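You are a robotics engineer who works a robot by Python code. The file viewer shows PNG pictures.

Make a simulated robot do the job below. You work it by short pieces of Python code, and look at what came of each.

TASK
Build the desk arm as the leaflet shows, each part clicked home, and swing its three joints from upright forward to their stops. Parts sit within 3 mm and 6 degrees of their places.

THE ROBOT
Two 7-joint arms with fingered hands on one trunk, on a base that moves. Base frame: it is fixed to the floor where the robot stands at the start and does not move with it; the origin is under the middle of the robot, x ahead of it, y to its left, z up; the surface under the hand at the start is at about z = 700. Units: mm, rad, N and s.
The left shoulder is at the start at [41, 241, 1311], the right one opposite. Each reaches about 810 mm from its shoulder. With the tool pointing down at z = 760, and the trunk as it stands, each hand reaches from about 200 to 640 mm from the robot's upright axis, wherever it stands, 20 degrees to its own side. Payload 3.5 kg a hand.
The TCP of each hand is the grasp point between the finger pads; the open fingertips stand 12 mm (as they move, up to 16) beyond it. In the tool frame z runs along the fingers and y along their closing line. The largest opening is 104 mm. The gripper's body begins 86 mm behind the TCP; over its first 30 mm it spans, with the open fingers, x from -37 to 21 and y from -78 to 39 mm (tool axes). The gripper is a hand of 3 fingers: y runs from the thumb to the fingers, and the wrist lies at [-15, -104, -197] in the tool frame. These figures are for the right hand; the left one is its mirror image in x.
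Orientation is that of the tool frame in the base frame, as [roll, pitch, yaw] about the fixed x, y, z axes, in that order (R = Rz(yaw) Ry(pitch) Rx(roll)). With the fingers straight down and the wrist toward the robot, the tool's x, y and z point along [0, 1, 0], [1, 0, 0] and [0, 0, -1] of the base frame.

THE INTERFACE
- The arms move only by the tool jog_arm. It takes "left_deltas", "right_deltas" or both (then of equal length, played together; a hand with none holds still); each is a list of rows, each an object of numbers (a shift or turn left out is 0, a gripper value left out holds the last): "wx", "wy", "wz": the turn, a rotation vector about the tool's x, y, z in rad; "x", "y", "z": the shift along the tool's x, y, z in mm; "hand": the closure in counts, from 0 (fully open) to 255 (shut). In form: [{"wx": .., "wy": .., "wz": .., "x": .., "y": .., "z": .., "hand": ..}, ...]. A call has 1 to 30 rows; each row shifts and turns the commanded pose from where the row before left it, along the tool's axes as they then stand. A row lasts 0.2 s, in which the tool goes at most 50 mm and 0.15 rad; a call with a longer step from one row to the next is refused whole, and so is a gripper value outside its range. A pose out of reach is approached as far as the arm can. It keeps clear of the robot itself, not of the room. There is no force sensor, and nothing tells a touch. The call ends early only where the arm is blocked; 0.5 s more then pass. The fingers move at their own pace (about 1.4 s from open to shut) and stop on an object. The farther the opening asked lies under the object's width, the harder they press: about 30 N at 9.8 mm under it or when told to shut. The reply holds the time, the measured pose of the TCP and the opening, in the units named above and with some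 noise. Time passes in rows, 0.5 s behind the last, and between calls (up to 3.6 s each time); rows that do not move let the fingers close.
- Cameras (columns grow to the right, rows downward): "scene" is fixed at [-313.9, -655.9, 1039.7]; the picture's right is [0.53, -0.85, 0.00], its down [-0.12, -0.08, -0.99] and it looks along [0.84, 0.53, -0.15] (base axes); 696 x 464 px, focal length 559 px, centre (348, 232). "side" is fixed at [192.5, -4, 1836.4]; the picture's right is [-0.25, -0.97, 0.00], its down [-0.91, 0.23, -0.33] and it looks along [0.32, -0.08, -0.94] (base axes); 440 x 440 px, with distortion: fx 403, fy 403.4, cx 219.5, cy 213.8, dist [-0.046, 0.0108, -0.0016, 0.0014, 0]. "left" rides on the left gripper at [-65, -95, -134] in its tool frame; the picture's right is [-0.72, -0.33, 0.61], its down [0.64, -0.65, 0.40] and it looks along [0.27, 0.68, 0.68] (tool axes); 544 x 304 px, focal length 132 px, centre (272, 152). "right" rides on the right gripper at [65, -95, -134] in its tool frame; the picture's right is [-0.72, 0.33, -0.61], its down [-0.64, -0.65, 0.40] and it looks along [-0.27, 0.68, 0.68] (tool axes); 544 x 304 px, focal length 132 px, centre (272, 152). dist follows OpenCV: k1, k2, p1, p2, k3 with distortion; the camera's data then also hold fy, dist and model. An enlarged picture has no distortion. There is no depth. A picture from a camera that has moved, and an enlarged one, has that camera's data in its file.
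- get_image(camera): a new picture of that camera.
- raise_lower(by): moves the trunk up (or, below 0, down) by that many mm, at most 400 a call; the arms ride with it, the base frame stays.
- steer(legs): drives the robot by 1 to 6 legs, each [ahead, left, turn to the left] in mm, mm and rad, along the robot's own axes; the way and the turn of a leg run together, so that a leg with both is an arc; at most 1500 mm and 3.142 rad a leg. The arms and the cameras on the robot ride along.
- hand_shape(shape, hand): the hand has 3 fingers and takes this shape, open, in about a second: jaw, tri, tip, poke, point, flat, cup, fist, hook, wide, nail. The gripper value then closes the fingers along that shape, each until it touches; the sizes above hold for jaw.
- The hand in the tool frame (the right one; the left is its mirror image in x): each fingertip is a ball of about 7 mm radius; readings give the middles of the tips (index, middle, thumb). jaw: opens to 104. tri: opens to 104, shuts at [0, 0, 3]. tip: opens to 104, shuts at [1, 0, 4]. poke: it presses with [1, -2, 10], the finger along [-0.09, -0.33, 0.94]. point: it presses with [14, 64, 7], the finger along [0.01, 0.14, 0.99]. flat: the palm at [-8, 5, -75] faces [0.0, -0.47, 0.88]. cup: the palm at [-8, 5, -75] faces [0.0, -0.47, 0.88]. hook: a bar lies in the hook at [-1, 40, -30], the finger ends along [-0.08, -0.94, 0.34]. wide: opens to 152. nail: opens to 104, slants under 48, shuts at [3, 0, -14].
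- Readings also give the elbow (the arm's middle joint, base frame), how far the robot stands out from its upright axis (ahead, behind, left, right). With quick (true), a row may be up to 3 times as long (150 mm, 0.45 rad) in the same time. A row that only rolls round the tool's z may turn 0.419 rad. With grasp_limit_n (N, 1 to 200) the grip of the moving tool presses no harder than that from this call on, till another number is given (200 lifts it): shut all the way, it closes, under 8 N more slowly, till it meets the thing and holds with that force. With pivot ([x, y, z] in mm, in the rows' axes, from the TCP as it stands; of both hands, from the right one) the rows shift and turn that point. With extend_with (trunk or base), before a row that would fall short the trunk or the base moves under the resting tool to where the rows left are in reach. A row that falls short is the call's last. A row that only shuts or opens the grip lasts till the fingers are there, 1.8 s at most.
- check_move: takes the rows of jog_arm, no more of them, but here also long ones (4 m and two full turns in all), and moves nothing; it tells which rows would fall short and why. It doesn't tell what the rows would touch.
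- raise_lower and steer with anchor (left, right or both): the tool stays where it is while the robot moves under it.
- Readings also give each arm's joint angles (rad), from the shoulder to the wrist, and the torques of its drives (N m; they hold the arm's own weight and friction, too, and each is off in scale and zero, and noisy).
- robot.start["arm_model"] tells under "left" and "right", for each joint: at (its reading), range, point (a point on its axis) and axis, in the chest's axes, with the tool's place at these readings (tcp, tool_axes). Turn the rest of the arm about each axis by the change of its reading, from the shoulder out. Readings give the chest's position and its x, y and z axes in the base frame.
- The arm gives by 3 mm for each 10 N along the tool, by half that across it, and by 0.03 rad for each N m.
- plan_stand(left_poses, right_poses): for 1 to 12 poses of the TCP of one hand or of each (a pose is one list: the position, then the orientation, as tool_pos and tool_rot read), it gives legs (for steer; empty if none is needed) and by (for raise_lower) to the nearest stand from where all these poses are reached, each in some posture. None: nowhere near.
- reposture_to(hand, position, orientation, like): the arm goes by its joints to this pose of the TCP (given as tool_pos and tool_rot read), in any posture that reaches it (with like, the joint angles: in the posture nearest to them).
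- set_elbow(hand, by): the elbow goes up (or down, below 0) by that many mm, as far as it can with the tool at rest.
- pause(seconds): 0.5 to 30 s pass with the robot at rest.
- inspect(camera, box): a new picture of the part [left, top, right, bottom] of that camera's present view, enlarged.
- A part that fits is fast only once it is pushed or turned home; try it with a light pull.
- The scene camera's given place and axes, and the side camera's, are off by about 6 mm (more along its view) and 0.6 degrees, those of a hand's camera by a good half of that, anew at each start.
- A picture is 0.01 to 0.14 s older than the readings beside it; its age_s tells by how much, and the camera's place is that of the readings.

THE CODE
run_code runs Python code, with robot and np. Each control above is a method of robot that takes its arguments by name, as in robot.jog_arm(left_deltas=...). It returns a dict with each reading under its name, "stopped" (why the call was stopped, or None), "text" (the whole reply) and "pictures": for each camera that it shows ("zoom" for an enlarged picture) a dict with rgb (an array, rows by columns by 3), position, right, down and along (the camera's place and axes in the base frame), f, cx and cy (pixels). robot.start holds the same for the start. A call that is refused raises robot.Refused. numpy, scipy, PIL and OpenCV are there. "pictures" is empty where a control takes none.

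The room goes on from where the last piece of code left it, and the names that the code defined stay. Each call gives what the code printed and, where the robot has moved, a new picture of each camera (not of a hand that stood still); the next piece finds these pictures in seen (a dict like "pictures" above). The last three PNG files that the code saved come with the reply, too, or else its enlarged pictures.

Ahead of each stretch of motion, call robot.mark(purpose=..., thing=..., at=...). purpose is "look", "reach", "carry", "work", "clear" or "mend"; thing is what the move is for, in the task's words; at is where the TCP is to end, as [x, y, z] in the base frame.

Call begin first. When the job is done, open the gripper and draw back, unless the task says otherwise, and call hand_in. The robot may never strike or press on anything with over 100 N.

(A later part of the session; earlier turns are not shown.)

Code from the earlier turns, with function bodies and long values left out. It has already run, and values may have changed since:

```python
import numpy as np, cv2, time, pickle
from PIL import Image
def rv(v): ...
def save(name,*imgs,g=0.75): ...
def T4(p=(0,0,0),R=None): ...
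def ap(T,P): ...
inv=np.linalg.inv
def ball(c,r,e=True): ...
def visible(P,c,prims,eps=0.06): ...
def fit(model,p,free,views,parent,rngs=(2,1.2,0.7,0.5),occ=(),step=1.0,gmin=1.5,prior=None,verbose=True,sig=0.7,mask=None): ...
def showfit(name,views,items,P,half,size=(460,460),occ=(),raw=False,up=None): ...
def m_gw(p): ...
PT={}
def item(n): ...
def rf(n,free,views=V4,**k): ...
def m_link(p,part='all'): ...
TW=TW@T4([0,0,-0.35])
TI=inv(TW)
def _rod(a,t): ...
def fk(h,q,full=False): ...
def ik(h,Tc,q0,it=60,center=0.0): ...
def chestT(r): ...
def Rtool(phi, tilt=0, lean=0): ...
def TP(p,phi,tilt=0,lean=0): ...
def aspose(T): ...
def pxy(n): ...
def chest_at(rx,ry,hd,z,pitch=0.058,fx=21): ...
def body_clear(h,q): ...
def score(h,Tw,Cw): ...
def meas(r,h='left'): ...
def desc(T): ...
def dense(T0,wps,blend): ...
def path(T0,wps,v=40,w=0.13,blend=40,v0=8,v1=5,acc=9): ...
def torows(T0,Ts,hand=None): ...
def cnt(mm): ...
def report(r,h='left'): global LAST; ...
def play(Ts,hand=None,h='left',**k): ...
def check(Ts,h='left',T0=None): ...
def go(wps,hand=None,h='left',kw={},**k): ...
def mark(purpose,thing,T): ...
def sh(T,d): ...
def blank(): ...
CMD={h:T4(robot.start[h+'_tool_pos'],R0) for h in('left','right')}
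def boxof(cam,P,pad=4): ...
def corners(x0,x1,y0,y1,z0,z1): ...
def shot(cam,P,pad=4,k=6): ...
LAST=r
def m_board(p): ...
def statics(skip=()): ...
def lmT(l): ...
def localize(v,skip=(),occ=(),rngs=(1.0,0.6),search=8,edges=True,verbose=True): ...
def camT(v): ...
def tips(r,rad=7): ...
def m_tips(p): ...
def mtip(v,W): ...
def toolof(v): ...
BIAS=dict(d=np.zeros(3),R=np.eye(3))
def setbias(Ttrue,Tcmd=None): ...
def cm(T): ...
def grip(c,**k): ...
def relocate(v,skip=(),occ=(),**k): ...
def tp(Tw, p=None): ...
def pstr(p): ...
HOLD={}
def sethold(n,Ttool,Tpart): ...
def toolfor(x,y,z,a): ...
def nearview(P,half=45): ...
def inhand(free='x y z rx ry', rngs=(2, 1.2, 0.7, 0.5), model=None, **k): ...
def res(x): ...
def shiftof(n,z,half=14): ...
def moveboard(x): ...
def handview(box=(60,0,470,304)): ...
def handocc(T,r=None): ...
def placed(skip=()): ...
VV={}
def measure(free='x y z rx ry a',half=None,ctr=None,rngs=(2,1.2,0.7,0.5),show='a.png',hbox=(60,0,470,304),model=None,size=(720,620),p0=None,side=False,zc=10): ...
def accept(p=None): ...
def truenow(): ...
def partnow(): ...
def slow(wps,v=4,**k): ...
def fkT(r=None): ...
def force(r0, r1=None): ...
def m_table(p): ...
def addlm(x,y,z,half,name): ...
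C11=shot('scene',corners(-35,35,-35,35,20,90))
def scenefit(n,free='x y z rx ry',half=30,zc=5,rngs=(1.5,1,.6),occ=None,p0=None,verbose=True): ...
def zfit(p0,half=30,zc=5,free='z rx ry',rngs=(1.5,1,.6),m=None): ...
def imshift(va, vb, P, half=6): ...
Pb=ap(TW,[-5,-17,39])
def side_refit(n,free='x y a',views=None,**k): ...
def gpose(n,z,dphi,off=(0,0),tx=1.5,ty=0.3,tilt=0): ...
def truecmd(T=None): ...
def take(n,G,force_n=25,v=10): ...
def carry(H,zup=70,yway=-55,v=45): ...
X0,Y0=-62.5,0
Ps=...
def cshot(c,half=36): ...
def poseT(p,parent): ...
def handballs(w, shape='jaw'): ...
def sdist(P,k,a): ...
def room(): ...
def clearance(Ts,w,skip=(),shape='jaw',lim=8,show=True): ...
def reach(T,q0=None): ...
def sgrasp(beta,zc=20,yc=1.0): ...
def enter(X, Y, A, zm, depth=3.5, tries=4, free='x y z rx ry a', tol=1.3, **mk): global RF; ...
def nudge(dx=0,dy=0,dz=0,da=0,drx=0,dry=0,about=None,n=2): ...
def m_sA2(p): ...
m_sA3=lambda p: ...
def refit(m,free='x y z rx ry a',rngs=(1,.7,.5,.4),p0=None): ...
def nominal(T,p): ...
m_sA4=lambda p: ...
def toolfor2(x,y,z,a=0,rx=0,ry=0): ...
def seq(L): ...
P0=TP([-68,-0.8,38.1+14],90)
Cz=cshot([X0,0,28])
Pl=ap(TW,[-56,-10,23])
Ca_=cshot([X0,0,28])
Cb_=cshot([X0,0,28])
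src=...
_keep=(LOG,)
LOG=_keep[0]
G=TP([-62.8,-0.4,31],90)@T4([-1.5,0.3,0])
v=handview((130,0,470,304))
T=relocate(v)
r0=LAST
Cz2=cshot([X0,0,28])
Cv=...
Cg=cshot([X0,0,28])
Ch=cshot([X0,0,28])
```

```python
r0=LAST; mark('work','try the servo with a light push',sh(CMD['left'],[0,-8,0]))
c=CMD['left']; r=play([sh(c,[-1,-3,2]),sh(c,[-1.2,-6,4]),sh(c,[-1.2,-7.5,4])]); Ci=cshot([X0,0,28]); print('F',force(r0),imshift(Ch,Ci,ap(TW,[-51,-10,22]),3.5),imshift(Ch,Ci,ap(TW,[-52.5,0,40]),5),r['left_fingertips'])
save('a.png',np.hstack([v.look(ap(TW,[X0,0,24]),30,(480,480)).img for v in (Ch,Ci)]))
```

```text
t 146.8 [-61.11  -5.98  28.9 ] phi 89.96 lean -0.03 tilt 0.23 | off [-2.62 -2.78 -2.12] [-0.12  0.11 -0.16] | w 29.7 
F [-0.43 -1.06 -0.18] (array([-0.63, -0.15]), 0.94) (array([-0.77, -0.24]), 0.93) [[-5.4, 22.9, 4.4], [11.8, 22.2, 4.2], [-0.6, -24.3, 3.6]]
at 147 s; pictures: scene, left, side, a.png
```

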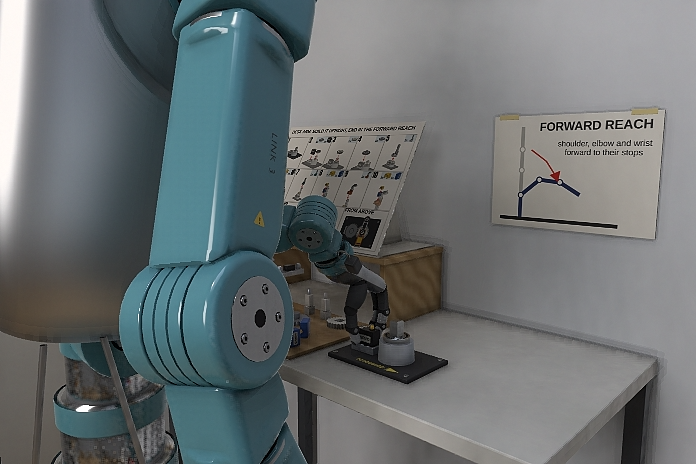

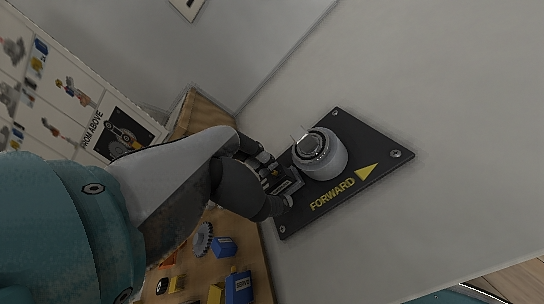

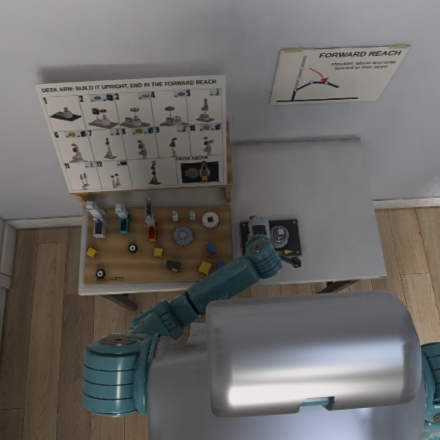

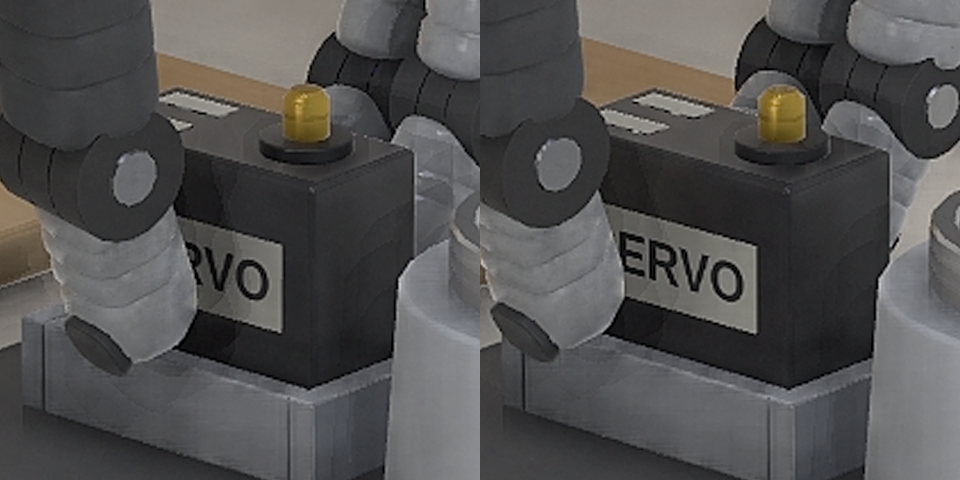

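```python
Gb=TP([0,0,45.5],90)@T4([-1.5,0.3,0]); mark('work','try the bearing with a light push',Gb)
c=CMD['left']
r=go([sh(c,[0,6,6]),sh(c,[0,6,48]),cm(sh(Gb,[0,0,40])),cm(Gb)],hand={4:cnt(52)},v=18,v0=4,v1=3,acc=5,blend=[4,18,18],kw=dict(grasp_limit_n=30)); r0=LAST
Cj=cshot([-25,0,35],50); Pb2=ap(TW,[16,-12,39]); print(imshift(C11,Cj,Pb2,5),r['left_fingertips'])
r=slow([sh(Gb,[0,-7,0])],v=3); Ck=cshot([-25,0,35],50); print('F',force(r0),imshift(Cj,Ck,Pb2,5))
save('a.png',np.hstack([v.look(ap(TW,[0,0,40]),36,(600,420)).img for v in (Cj,Ck)]))
```

```text
t 149.4 [ 1.27  1.55 44.4 ] phi 90.07 lean -0.26 tilt 0.40 | off [-3.03 -1.94 -1.12] [ 0.11  0.29 -0.05] | w 50.7 
None [[-5.2, 33.1, 4.7], [10.8, 32.9, 4.2], [1.2, -33.8, 3.4]]
t 150.4 [ 2.21 -4.99 45.2 ] phi 89.90 lean -0.03 tilt 0.29 | off [-2.1  -1.48 -0.32] [-0.12  0.17 -0.22] | w 50.7 
F [-0.08  0.29 -1.16] (array([-0.43, -0.14]), 0.97)
at 150 s; pictures: scene, left, side, a.png
```

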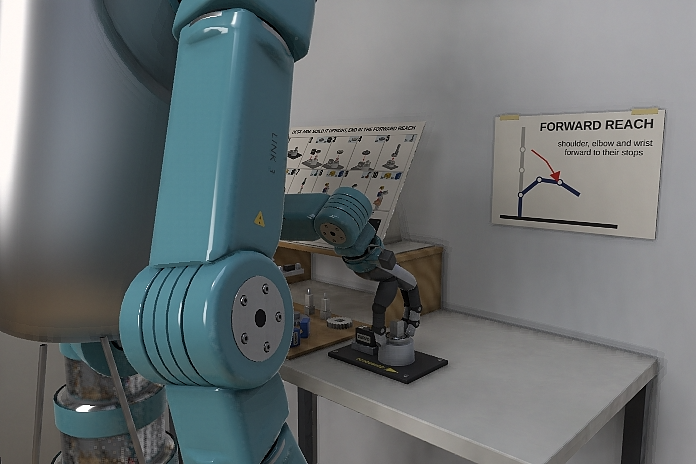

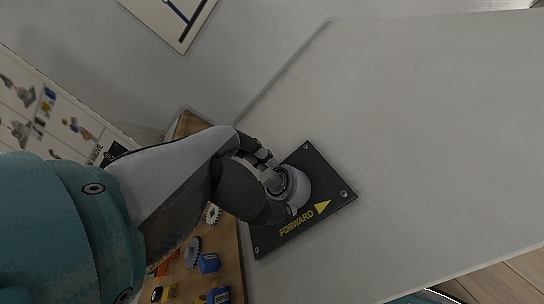

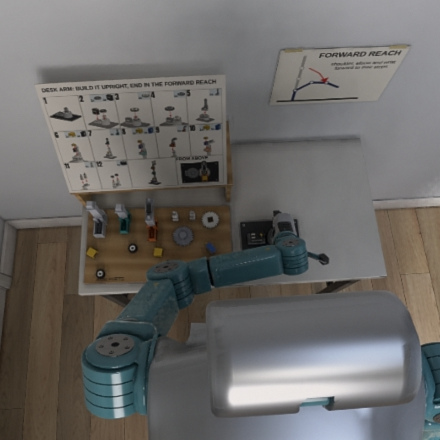

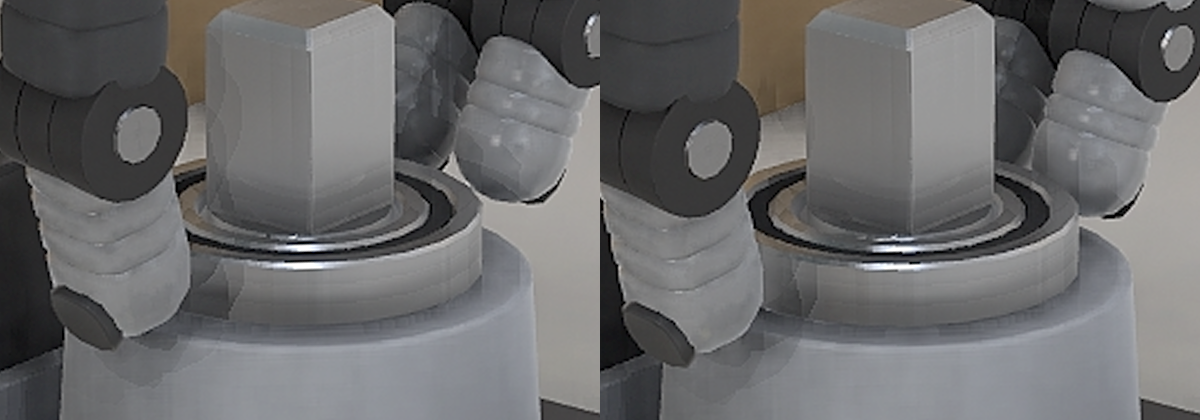

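```python
P0=TP([0,0,54],0)@T4([-1.5,0.0,0]); mark('work','press the bearing home',P0)
c=CMD['left']
r=go([sh(c,[0,5,4]),cm(sh(TP([0,0,54],80),[0,0,24])),cm(sh(P0,[0,0,25])),cm(sh(P0,[0,0,18]))],v=12,w=0.15,v0=4,v1=8,acc=5,blend=6)
v=handview((150,0,470,304)); T=relocate(v); setbias(T)
r=go([cm(sh(P0,[0,0,16])),cm(P0)],hand={0:cnt(22)},v=4,v0=2,v1=3,acc=2,blend=1); r0=LAST; print(r['left_fingertips'])
Cl=cshot([0,0,40],36)
for dz in(-10,-17):
    r=slow([sh(P0,[0,0,dz])],v=5); F=force(r0); Cv=cshot([0,0,40],36); print(dz,'F',F,imshift(Cl,Cv,Pb,5),r['left_fingertips'])
    if r['stopped'] or F[2]<-33: break
save('a.png',np.hstack([v.look(ap(TW,[0,0,45]),36,(500,400)).img for v in (Cl,Cv)]))
```

```text
t 153.7 [ 2.01  0.37 70.2 ] phi 0.18 lean 0.15 tilt 0.17 | off [-0.8  -1.32 -1.82] [0.01 0.03 0.05] | w 51.6 
loc: 10 pts 0.69, 804 edges 0.44; sd [0.14 0.13 0.07] ex [ 2.08 -4.58  3.2 ] [ 0.15 -0.07  0.18]
true - reading [-1.07 -1.63  1.16] [ 0.05 -0.17 -0.  ]
true [ 0.94 -1.26 71.36] phi 0.18 lean -0.02 tilt 0.22 bias [-1.87 -2.95 -0.66] [ 0.06 -0.14  0.05]
t 155.2 [ 1.27  1.04 53.  ] phi -0.22 lean 0.38 tilt -0.23 | off [-0.6  -0.41 -1.66] [-0.17  0.24 -0.17] | w 20.6 
[[-6.3, 17.0, 3.5], [10.5, 17.1, 4.2], [-0.8, -17.1, 3.1]]
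t 156.5 [ 3.36  0.73 52.4 ] phi -0.22 lean -0.02 tilt -0.06 | off [ 1.49 -0.73  7.74] [ 0.   -0.16 -0.17] | w 23.3 
-10 F [ -2.    -0.06 -13.1 ] (array([ 0.03, -0.04]), 0.98) [[-6.3, 17.0, 3.5], [11.5, 17.6, 4.0], [-1.5, -20.1, 2.9]]
t 157.6 [ 3.83  0.41 52.1 ] phi -0.17 lean 0.21 tilt -0.23 | off [ 1.96 -1.05 14.44] [-0.17  0.07 -0.12] | w 24.0 
-17 F [  2.75   2.31 -27.83] (array([ 0.09, -0.04]), 0.99) [[-6.2, 15.9, 3.2], [10.6, 18.1, 2.8], [0.3, -18.8, 3.9]]
at 158 s; pictures: scene, left, side, a.png
```

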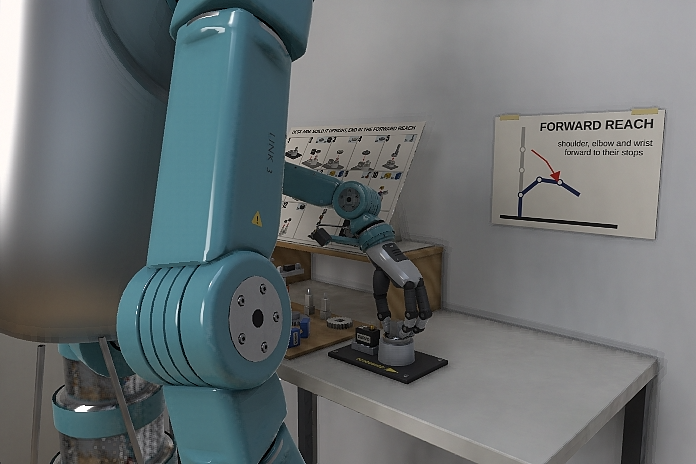

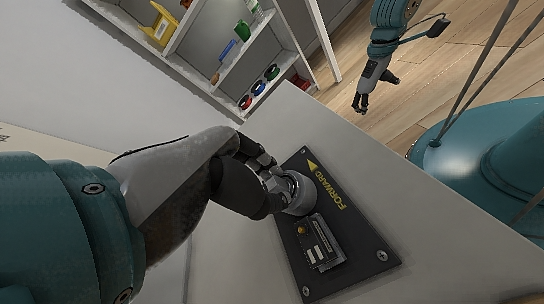

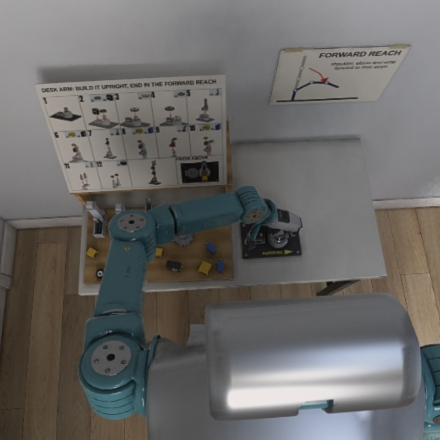

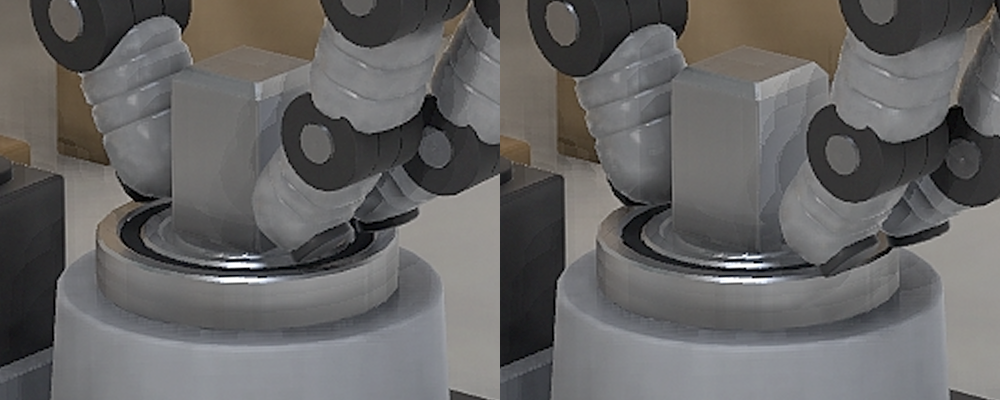

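```python
r=slow([sh(P0,[0,0,-21])],v=4); print('F',force(r0))
Gb=TP([0,0,45.5],45)@T4([-1.5,0.3,0]); mark('work','try the bearing with a light push',Gb)
r=go([cm(sh(P0,[0,0,4]))],v=9,v0=5,v1=6,acc=5)
r=go([cm(sh(Gb,[0,0,14])),cm(Gb)],hand={0:cnt(52)},v=8,w=0.14,v0=2,v1=3,acc=3,blend=3); r0=LAST
Cj=cshot([0,0,40],36); print(imshift(Cl,Cj,Pb2,5))
r=slow([Gb@T4([0,7,0])],v=3); Ck=cshot([0,0,40],36); print('F',force(r0),imshift(Cj,Ck,Pb2,5))
save('a.png',np.hstack([v.look(ap(TW,[0,0,40]),36,(500,360)).img for v in (Cj,Ck)]))
```

```text
t 158.5 [ 3.91  2.15 51.4 ] phi -0.22 lean 0.66 tilt -0.06 | off [ 2.04  0.7  17.74] [ 0.    0.53 -0.17] | w 23.2 
F [  6.79   1.81 -35.12]
t 159.8 [-0.49  1.22 58.  ] phi -0.11 lean 0.44 tilt -0.11 | off [-2.37 -0.24 -0.66] [-0.05  0.3  -0.06] | w 19.5 
t 162.0 [ 1.65  1.73 45.2 ] phi 44.70 lean 0.44 tilt -0.17 | off [-1.49 -0.38 -0.96] [-0.37  0.05 -0.25] | w 51.1 
(array([0.95, 0.01]), 0.92)
t 163.8 [ 5.95  6.41 44.8 ] phi 44.70 lean 0.44 tilt -0.17 | off [-2.14 -0.65 -1.36] [-0.37  0.05 -0.25] | w 52.4 
F [-0.74  0.8   0.67] (array([0.46, 0.04]), 0.98)
at 164 s; pictures: scene, left, side, a.png
```

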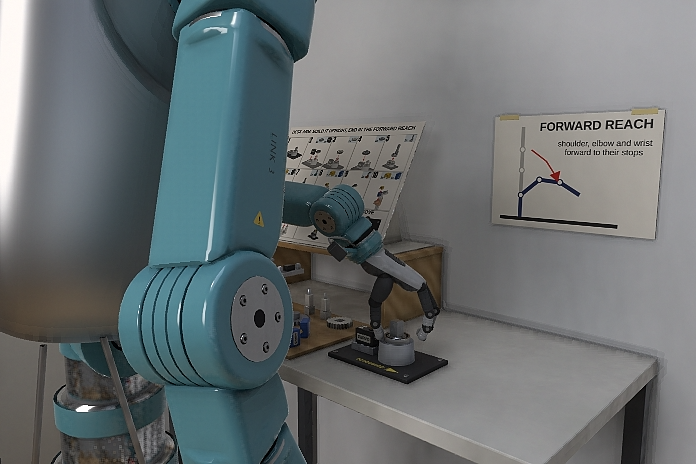

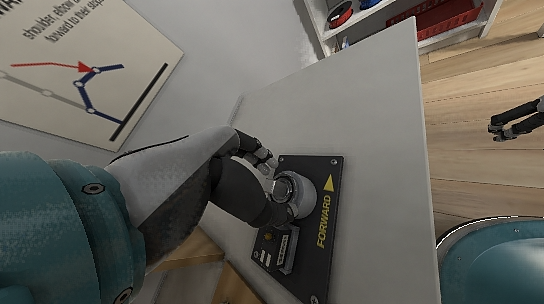

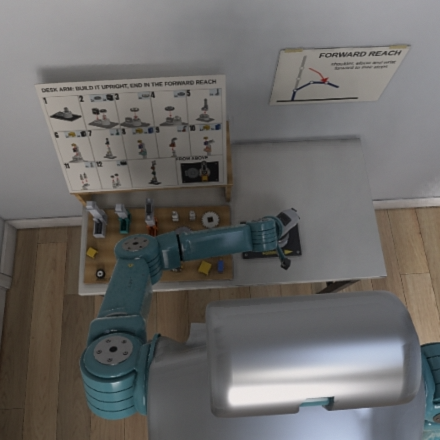

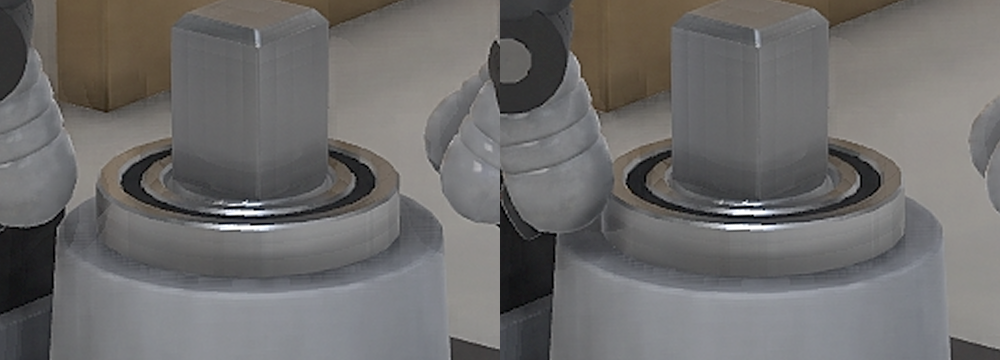

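```python
PT['bear'][1].update(x=0.4,y=0.3,z=32.6); PT['sA'][1].update(x=-62.3,y=-0.3,a=0)
Sv=shot('side',corners(-320,-150,-30,110,0,50),1)
for n in('gw','gg','f2'): rf(n,'x y a' if n!='gg' else 'x y',views=[Sv],rngs=(1.2,.8,.5),step=.6)
for dphi in(15,30,45,60,75,90):
    G=gpose('gw',13.2,dphi); D=TP([0,0,53.5],dphi)
    print(dphi,clearance([G,sh(G,[0,0,30]),sh(G,[0,0,60])],62,skip=['gw','board'],show=False),clearance(D,62,skip=['gw','bear'],show=False),reach(G)[0],reach(D)[0])
blank()
```

```text
gw {'x': -191.61, 'y': 64.09, 'a': 8.14} [('side', 396, 0.03)]
gg {'x': -272.85, 'y': 19.97} [('side', 282, 0.16)]
f2 {'x': -243.44, 'y': 76.03, 'a': -1.76} [('side', 502, 0.15)]
15 {} {'sA': (2.9, [0, -42, 10], 0)} 1.01 0.64
30 {'shelf': (7.6, [15, 44, -37], 2)} {} 0.91 0.64
45 {'shelf': (3.0, [15, 44, -37], 2), 'leaflet': (6.3, [16, 35, -62], 2)} {} 0.84 0.6
60 {'shelf': (1.1, [15, 44, -37], 2), 'leaflet': (5.1, [16, 35, -62], 2)} {} 0.81 0.54
75 {'shelf': (1.4, [15, 44, -37], 2), 'leaflet': (6.5, [16, 35, -62], 2)} {} 0.81 0.46
90 {'shelf': (1.6, [-9, 44, -37], 2), 'leaflet': (6.6, [-11, 35, -62], 2)} {} 0.66 0.37
at 164 s; pictures: a.png
```

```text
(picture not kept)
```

```python
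def approach(n,G,w,above=22,via=None,shape='jaw',skip=(),v=48,hbox=(130,0,470,304),free='x y a',show=True,handrow=2,blend=None,lim=4):
    pre=G@T4([0,0,-above]); wps=[cm(T) for T in via]+[cm(pre)]
    Ts=path(CMD['left'],wps,v=v,blend=blend or 40,v0=7,v1=4)
    cl=clearance([truecmd(T) for T in Ts[2:]],max(w,LAST['left_width']) if handrow>3 else w,skip=list(skip),shape=shape,lim=lim)
    assert all(x[0]>1 for x in cl.values()) and check(Ts)
    r=play(Ts,hand={handrow:cnt(w)},grasp_limit_n=30)
    vv=handview(hbox); T=relocate(vv); setbias(T); rf(n,free,views=[vv],rngs=(1.2,.8,.5),step=.7)
    if show: showfit('a.png',[vv],[item(n),(tips(LAST),T)],(ap(item(n)[1],[0,0,10])+T[:3,3])/2,55,(480,400))
    return vv
G=gpose('gw',13.2,22); mark('reach','white gear',G); c=truecmd()
v=approach('gw',G,62,above=20,via=[sh(c,[-3,-3,52]),sh(G,[25,-20,80])],skip=['bear'],handrow=4)
```

```text
clear {}
t 166.4 [-189.1    65.25   32.1 ] phi 30.32 lean 0.21 tilt -0.23 | off [-0.38 -0.65 -1.76] [-0.24 -0.07  0.22] | w 60.0 
loc: 9 pts 0.29, 1545 edges 0.31; sd [0.05 0.05 0.03] ex [ 1.55 -3.9   2.48] [0.08 0.   0.09]
true - reading [-2.06 -2.32  0.42] [-0.12  0.01 -0.11]
true [-191.15   62.93   32.52] phi 30.20 lean 0.28 tilt -0.33 bias [-2.43 -2.97 -1.34] [-0.36 -0.06  0.11]
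gw {'x': -191.67, 'y': 64.16, 'a': 8.15} [('left', 329, 0.11)]
at 166 s; pictures: scene, left, side, a.png
```

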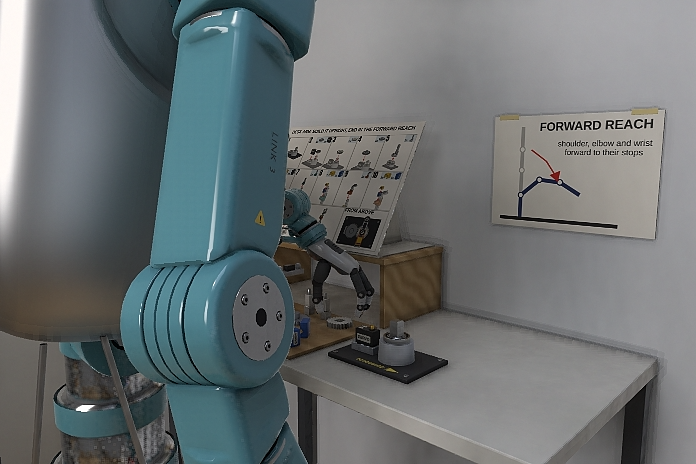

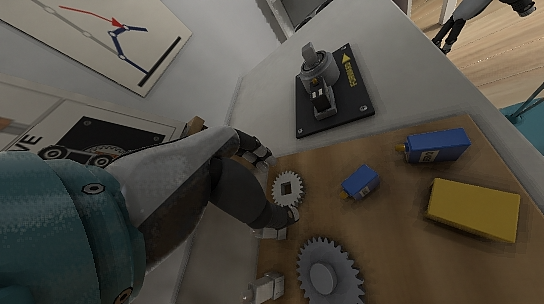

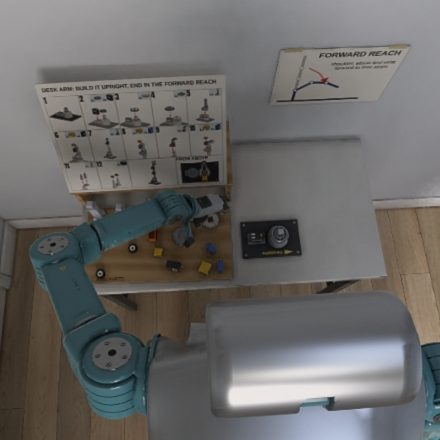

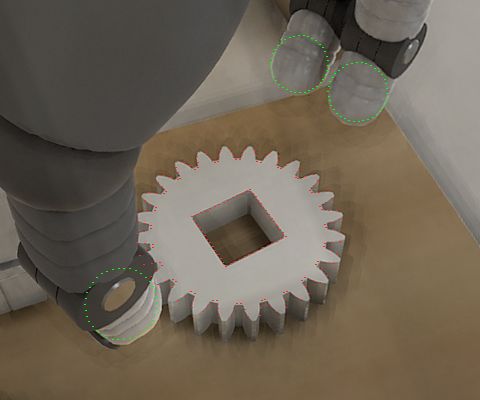

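```python
Sv=shot('side',corners(-560,-140,117,270,137,400),2,k=4)
print(Sv.img.shape)
# rectify the leaflet
Tl=TW@T4([0,117,137],rv([-np.radians(30),0,0]))
def rect(v,T,x0,x1,z0,z1,res):
    X,Z=np.meshgrid(np.arange(x0,x1,res),np.arange(z1,z0,-res)); P=ap(T,np.stack([X,0*X,Z],-1).reshape(-1,3)); uv=v.proj(P).reshape(X.shape+(2,)).astype(np.float32)
    return cv2.remap(v.img,uv[...,0],uv[...,1],cv2.INTER_CUBIC)
Image.fromarray(rect(Sv,Tl,-570,-130,0,310,0.33)).save('a.png')
z=robot.get_image(camera='left')['pictures']['left']; Image.fromarray(z['rgb']).resize((1088,608)).save('b.png')
z=robot.get_image(camera='side')['pictures']['side']; Image.fromarray(z['rgb']).resize((880,880)).save('c.png')
```

```text
(516, 857, 3)
at 166 s; pictures: a.png, b.png, c.png
```

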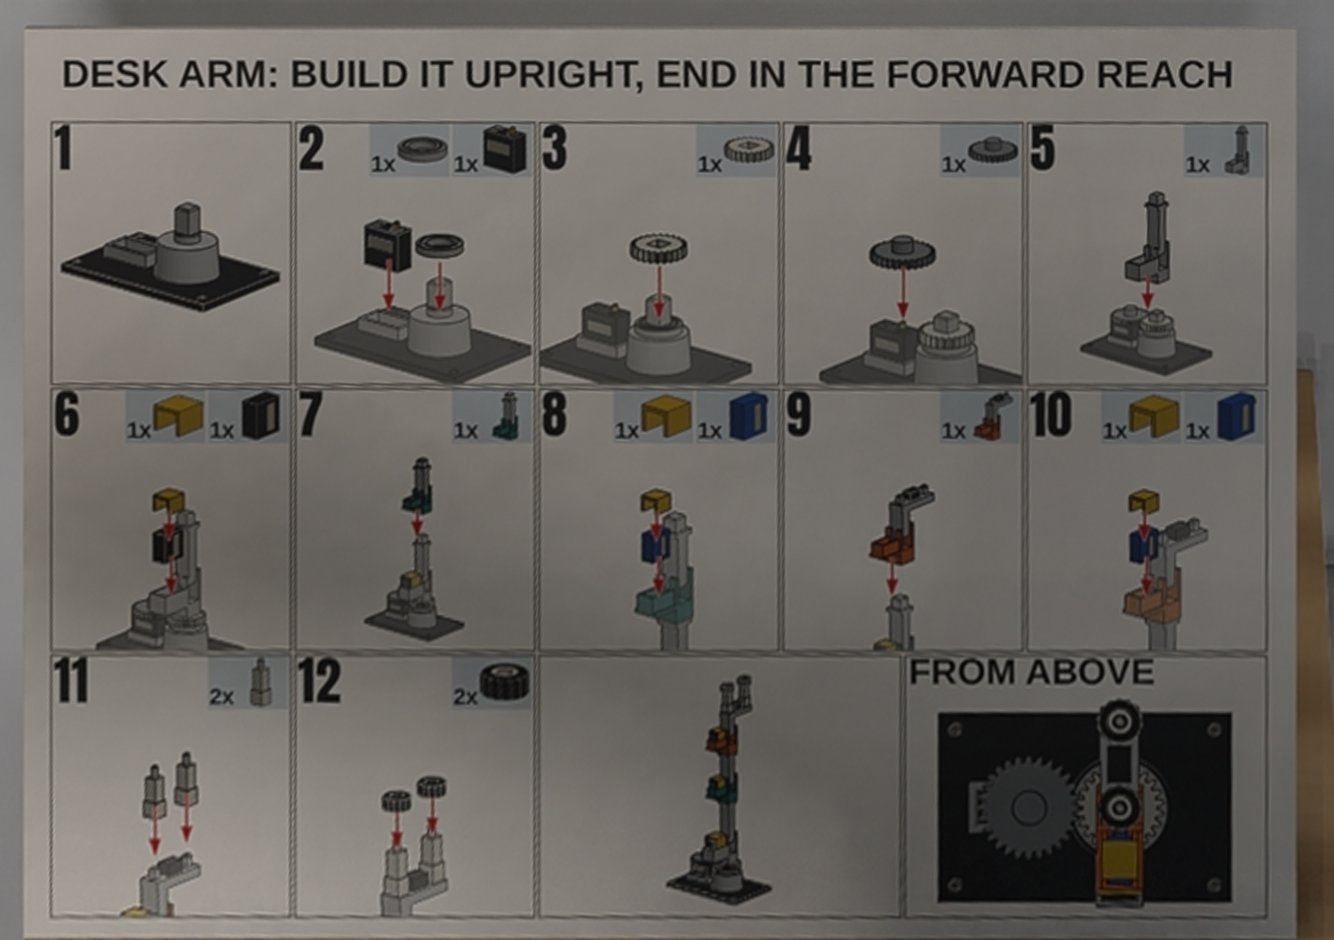

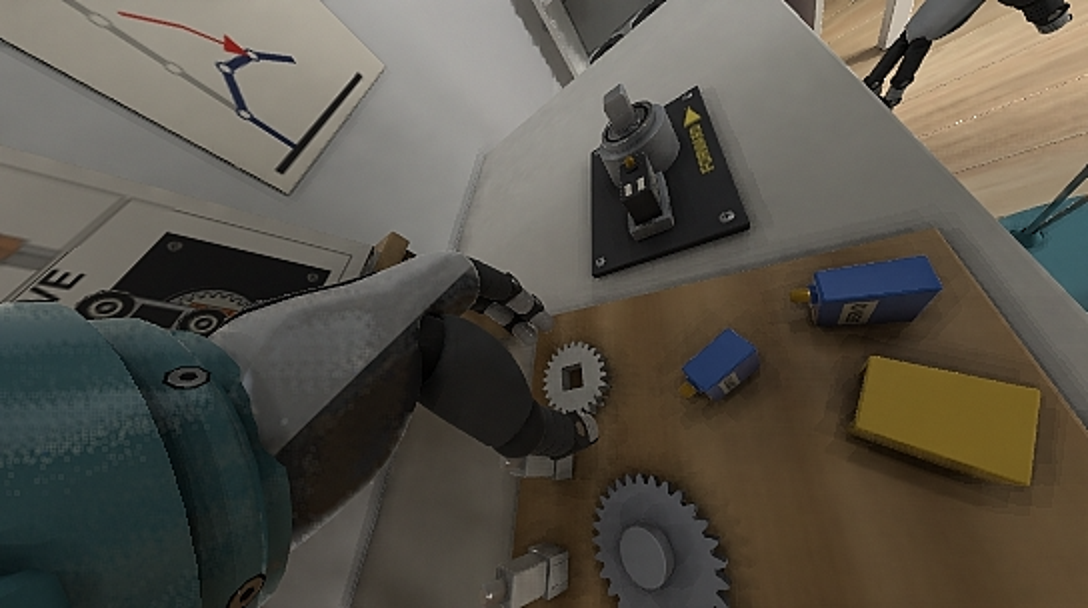

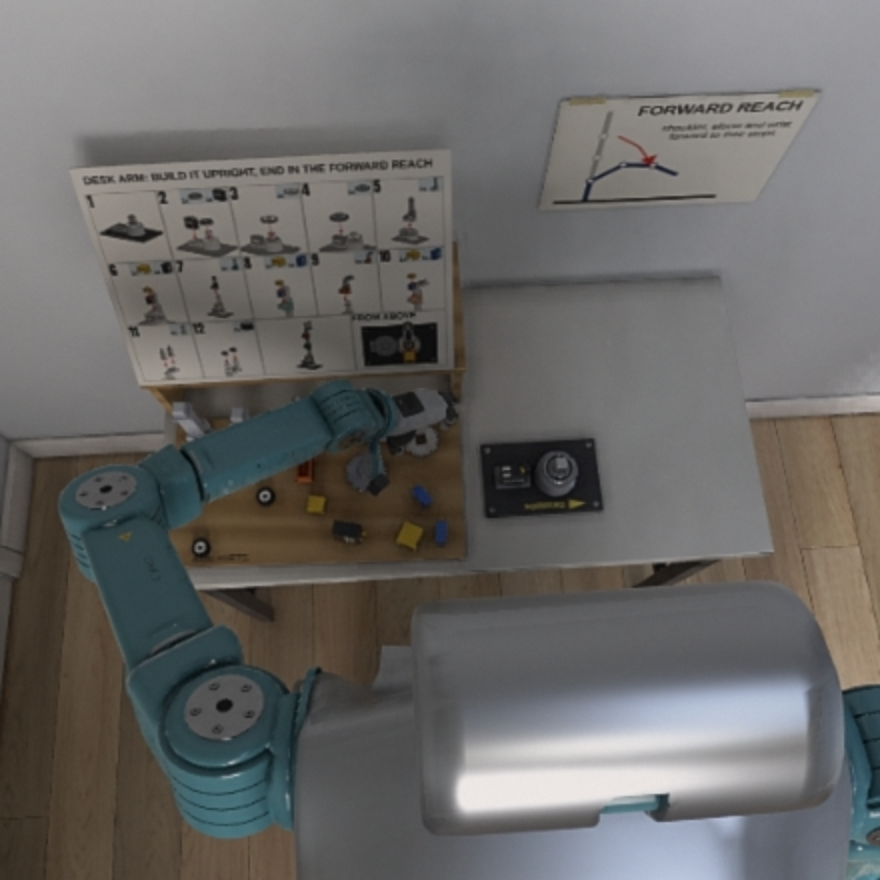

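```python
G=gpose('gw',13.2,22); print(desc(G)); clearance(G,60,skip=['gw'])
mark('reach','white gear',G)
r=take('gw',G,force_n=9)
v=handview((130,0,470,304)); T=relocate(v,skip=['gw']); setbias(T)
p=fit(m_gw,PT['gw'][1],'x y z rx ry a',[v],TW,occ=[handocc(T)],rngs=(1.5,1,.6),step=.7)
showfit('a.png',[v],[(m_gw(p),poseT(p,TW)),(tips(LAST),T)],ap(TW,[p['x'],p['y'],10]),48,(700,600),raw=True)
```

```text
[-190.66   63.02   13.2 ] phi 30.15 lean 0.00 tilt 0.00
clear {'board': (0.2, [-6, 40, 10], 0)}
t 167.5 [-189.24   64.92   11.5 ] phi 30.14 lean -0.09 tilt 0.23 | off [-1.01 -1.07 -3.04] [-0.12 -0.02  0.11] | w 60.0 
t 168.6 [-189.45   64.98   11.8 ] phi 30.14 lean -0.09 tilt 0.23 | off [-1.22 -1.   -2.74] [-0.12 -0.02  0.11] | w 46.6 
[[-6.6, 29.7, 3.4], [10.1, 30.0, 4.7], [0.3, -31.9, 3.3]]
in tool [ 1.5 -0.3 13.2]
loc: 7 pts 1.06, 1369 edges 0.35; sd [0.08 0.05 0.04] ex [ 1.8  -3.61  1.4 ] [-0.03 -0.16  0.04]
true - reading [-0.41 -1.52  1.43] [-0.07  0.04  0.01]
true [-189.86   63.46   13.23] phi 30.16 lean -0.02 tilt 0.19 bias [-1.63 -2.52 -1.31] [-0.19  0.02  0.12]
{'x': -190.35, 'y': 65.55, 'z': -1.32, 'rx': 0.23, 'ry': -0.68, 'a': 8.07} [('left', 180, 0.09)]
at 169 s; pictures: scene, left, side, a.png
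```

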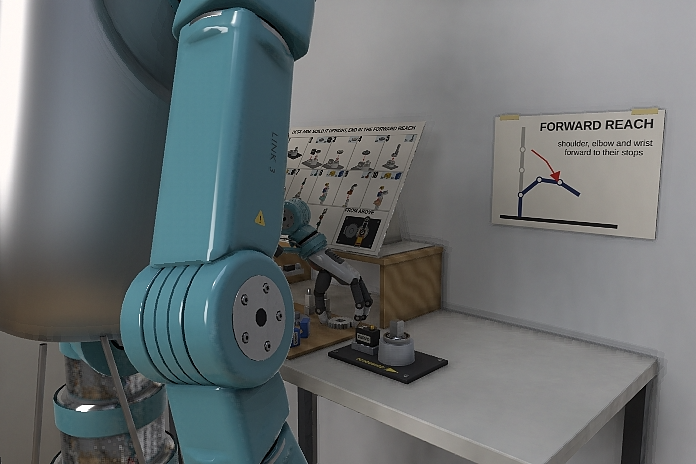

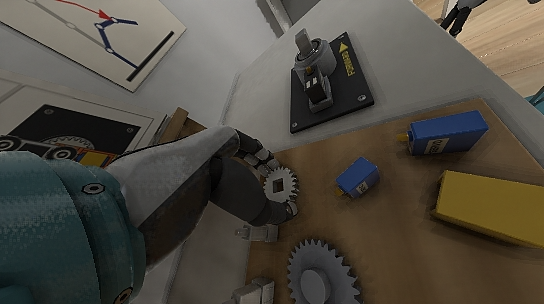

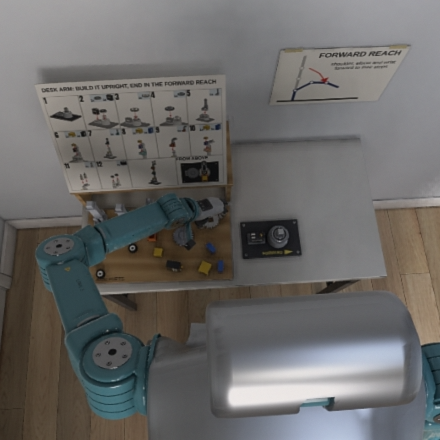

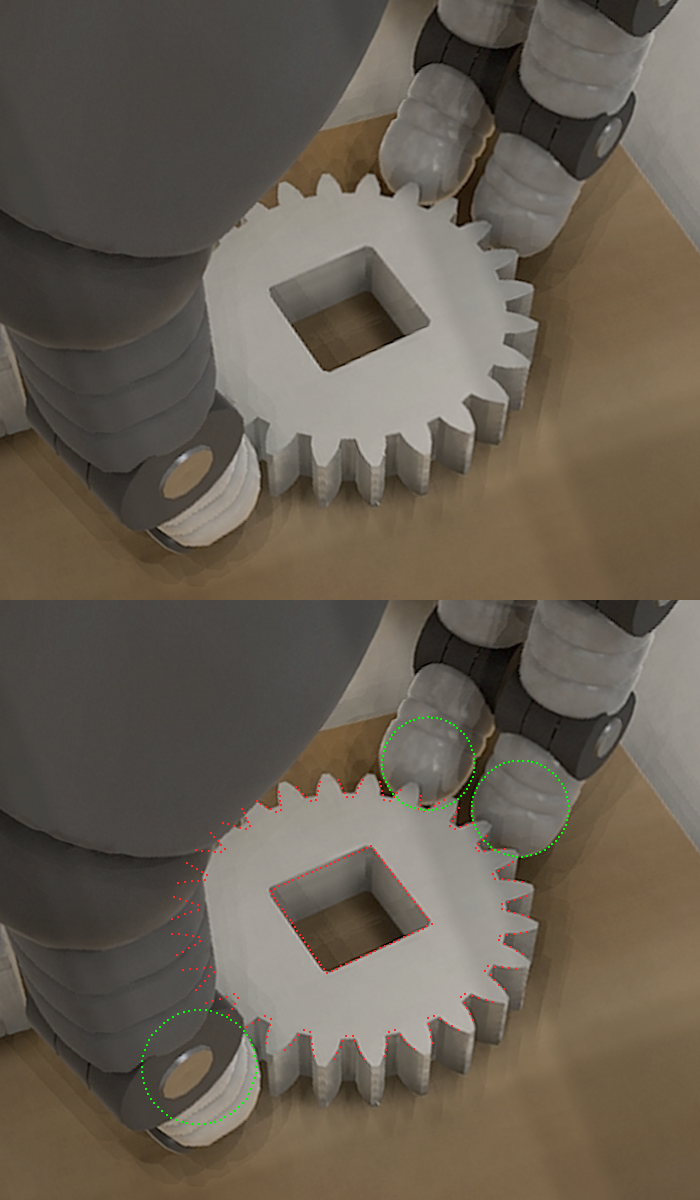

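```python
p=fit(m_gw,PT['gw'][1],'x y a',[v],TW,occ=[handocc(T)],rngs=(1.5,1,.6),step=.7); PT['gw'][1]=p
sethold('gw',T,poseT(p,TW))
H=toolfor(0,0,70,0); print(desc(H),reach(cm(H)))
mark('carry','white gear',toolfor(0,0,40.4,0))
go([sh(CMD['left'],[0,-2,22])],v=12,v0=4,v1=6,acc=4)
p=measure('x y z rx ry a',zc=8,half=42)
print(pstr(p),'expected',pstr(tp(VV['T']@HOLD['T'])))
```

```text
{'x': -190.94, 'y': 64.6, 'a': 8.27} [('left', 184, 0.11)]
in tool [ 1.48 -0.37 13.24]
[ 0.9  -1.28 83.23] phi 21.89 lean -0.02 tilt 0.19 (0.65, array([ 1.03,  0.25, -1.45,  1.61,  0.74, -0.91,  0.29]))
t 169.7 [-188.48   62.01   34.8 ] phi 30.14 lean 0.03 tilt 0.23 | off [-0.25 -1.98 -1.74] [-0.18  0.09  0.11] | w 43.4 
loc: 15 pts 0.16, 1467 edges 0.28; sd [0.04 0.05 0.03] ex [ 2.03 -4.16  2.12] [ 0.13 -0.05  0.08]
true - reading [-1.65 -0.5   0.26] [-0.12  0.   -0.01]
{'x': -191.63, 'y': 63.46, 'z': 21.86, 'rx': -0.42, 'ry': -1.48, 'a': 4.93} [('left', 109, 0.1), ('scene', 179, 0.05)]
x -191.63 y 63.46 z 21.86 rx -0.42 ry -1.48 a 4.93 expected x -191.22 y 62.61 z 21.83 rx -0.11 ry 0.07 a 8.25
at 170 s; pictures: scene, left, side, a.png
```

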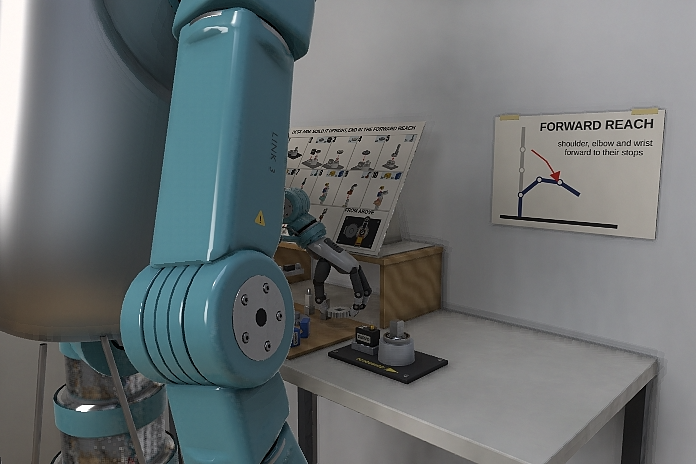

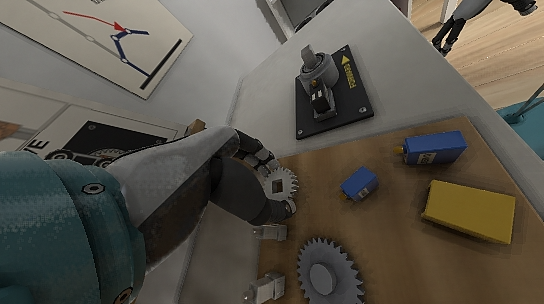

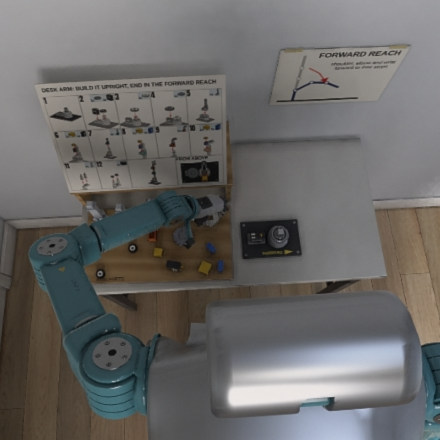

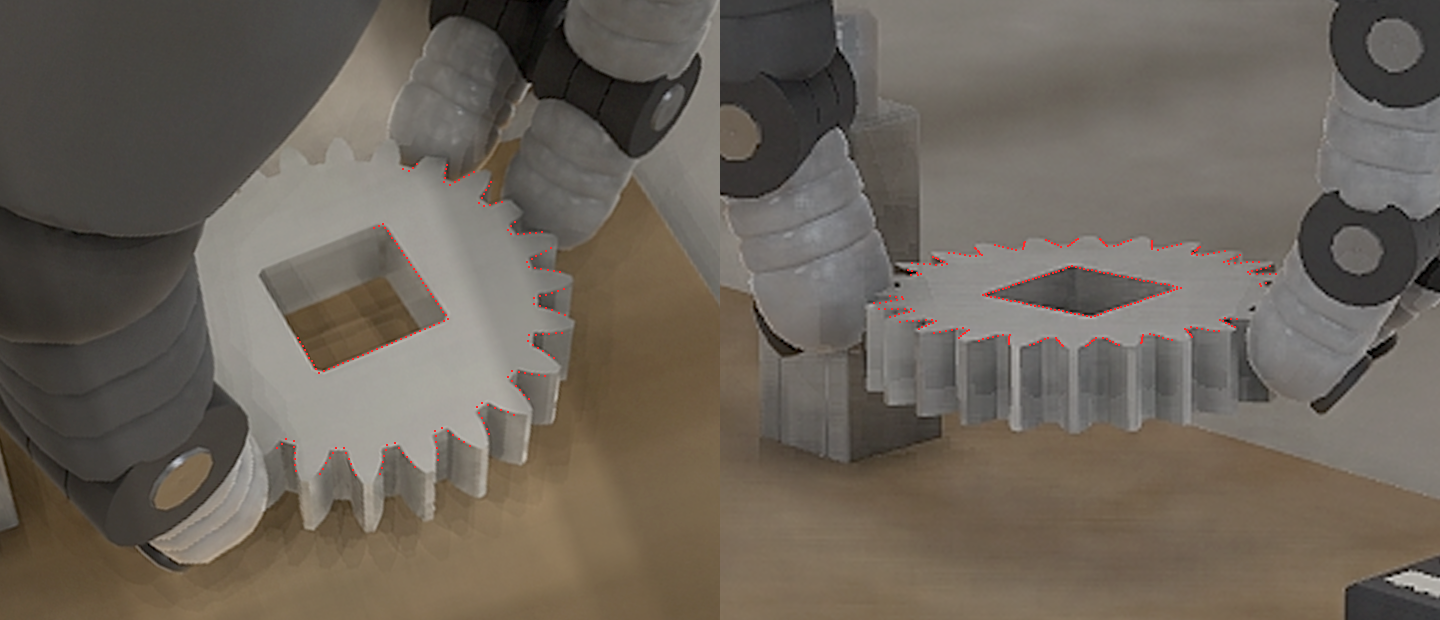

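```python
accept()
H=toolfor(0,0,69.5,0); c=TI@truecmd(); print(desc(H))
w1=TW@T4([c[0,3]+25,c[1,3]-22,92],c[:3,:3]); w2=sh(H,[-40,6,16])
Ts=path(CMD['left'],[cm(w1),cm(w2),cm(sh(H,[0,0,8])),cm(H)],blend=[35,30,6],v=32,v0=6,v1=3,acc=6)
cl=clearance([truecmd(T) for T in Ts],44,skip=['gw']); 
assert all(x[0]>2 for x in cl.values()) and check(Ts)
play(Ts)
p=measure('x y z rx ry a',zc=5,half=42)
print(pstr(p),'expected',pstr(tp(VV['T']@HOLD['T'])))
```

```text
moved in hand [-0.28  0.9   0.04] [-0.48 -1.51 -3.32]
true [-190.13   61.5    35.06] phi 30.13 lean 0.10 tilt 0.13 bias [-1.9  -2.48 -1.48] [-0.3   0.09  0.09]
[ 1.66 -2.2  82.64] phi 25.21 lean 1.17 tilt 1.24
clear {}
t 172.5 [ 2.43 -0.26 82.4 ] phi 25.12 lean 0.84 tilt 1.09 | off [-1.12 -0.54 -1.72] [-0.29 -0.27  0.  ] | w 43.4 
loc: 16 pts 0.20, 790 edges 0.23; sd [0.07 0.09 0.06] ex [-0.98 -3.7   2.28] [ 0.1   0.11 -0.03]
true - reading [-1.52 -0.93  2.23] [-0.09  0.04  0.  ]
{'x': -0.73, 'y': 1.77, 'z': 69.96, 'rx': -0.32, 'ry': -0.18, 'a': 1.11} [('left', 96, 0.11), ('scene', 169, 0.08)]
x -0.73 y 1.77 z 69.96 rx -0.32 ry -0.18 a 1.11 expected x -0.66 y 1.00 z 71.48 rx -0.08 ry -0.33 a -0.09
at 173 s; pictures: scene, left, side, a.png
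```

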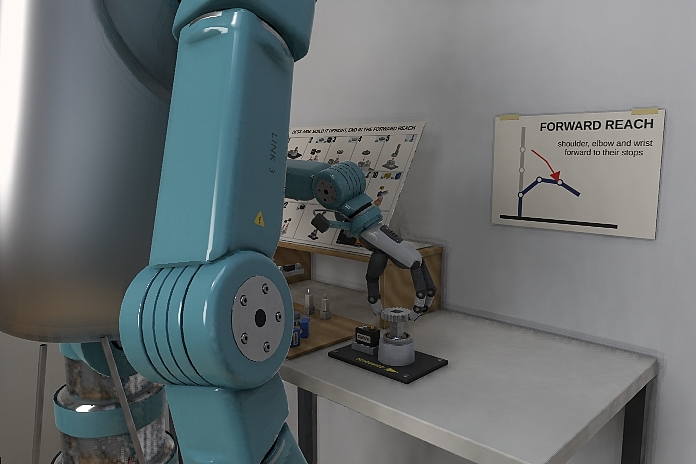

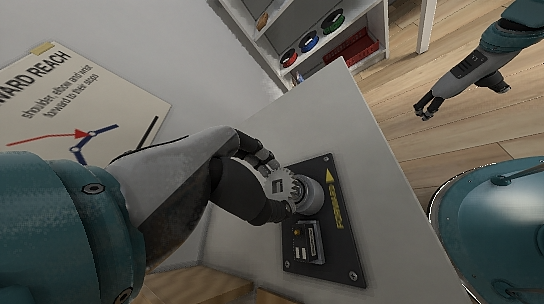

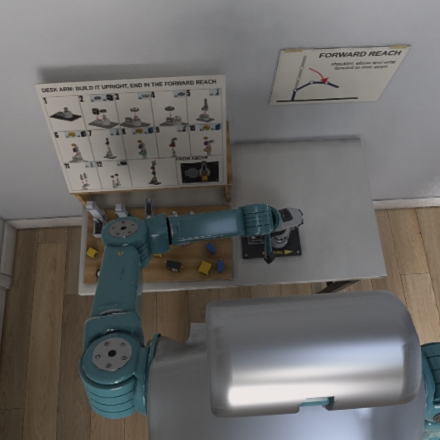

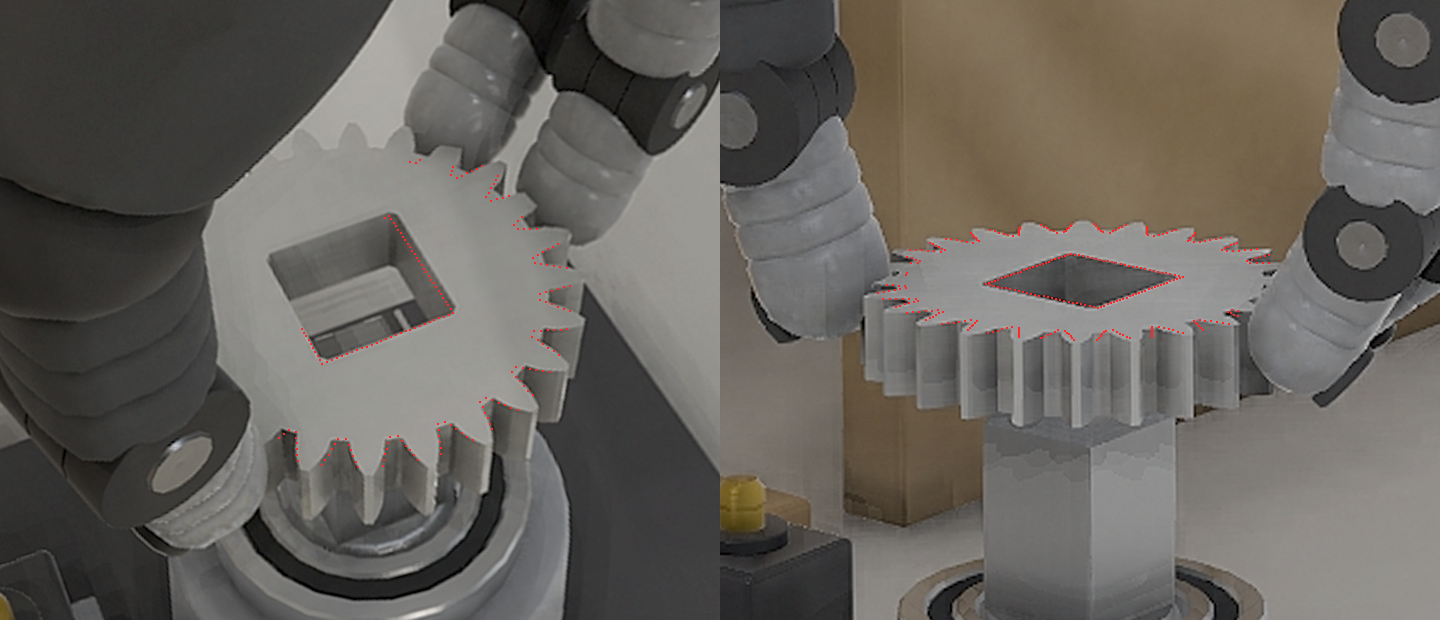

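```python
v=VV['v']; T=VV['T']
ph=fit(m_gw,VV['p'],'x y z rx ry a',[v],TW,occ=[],rngs=(1.5,1,.6,.4),step=.7,mask=lambda v,W: visible(ap(inv(T),W),ap(inv(T),v.pose()[0]),[ball([0,-33,3],8),ball([0,-40,-15],9),ball([0,-42,-30],11),ball([0,-38,-50],17)]))
print(pstr(ph))
showfit('a.png',[v,VV['C']],[(m_gw(ph),poseT(ph,TW))]+placed(),ap(TW,[-20,0,45]),80,(760,760),occ=[])
```

```text
{'x': -0.53, 'y': 1.24, 'z': 71.13, 'rx': -0.05, 'ry': -0.49, 'a': -0.12} [('left', 249, 0.13)]
x -0.53 y 1.24 z 71.13 rx -0.05 ry -0.49 a -0.12
at 173 s; pictures: a.png
```

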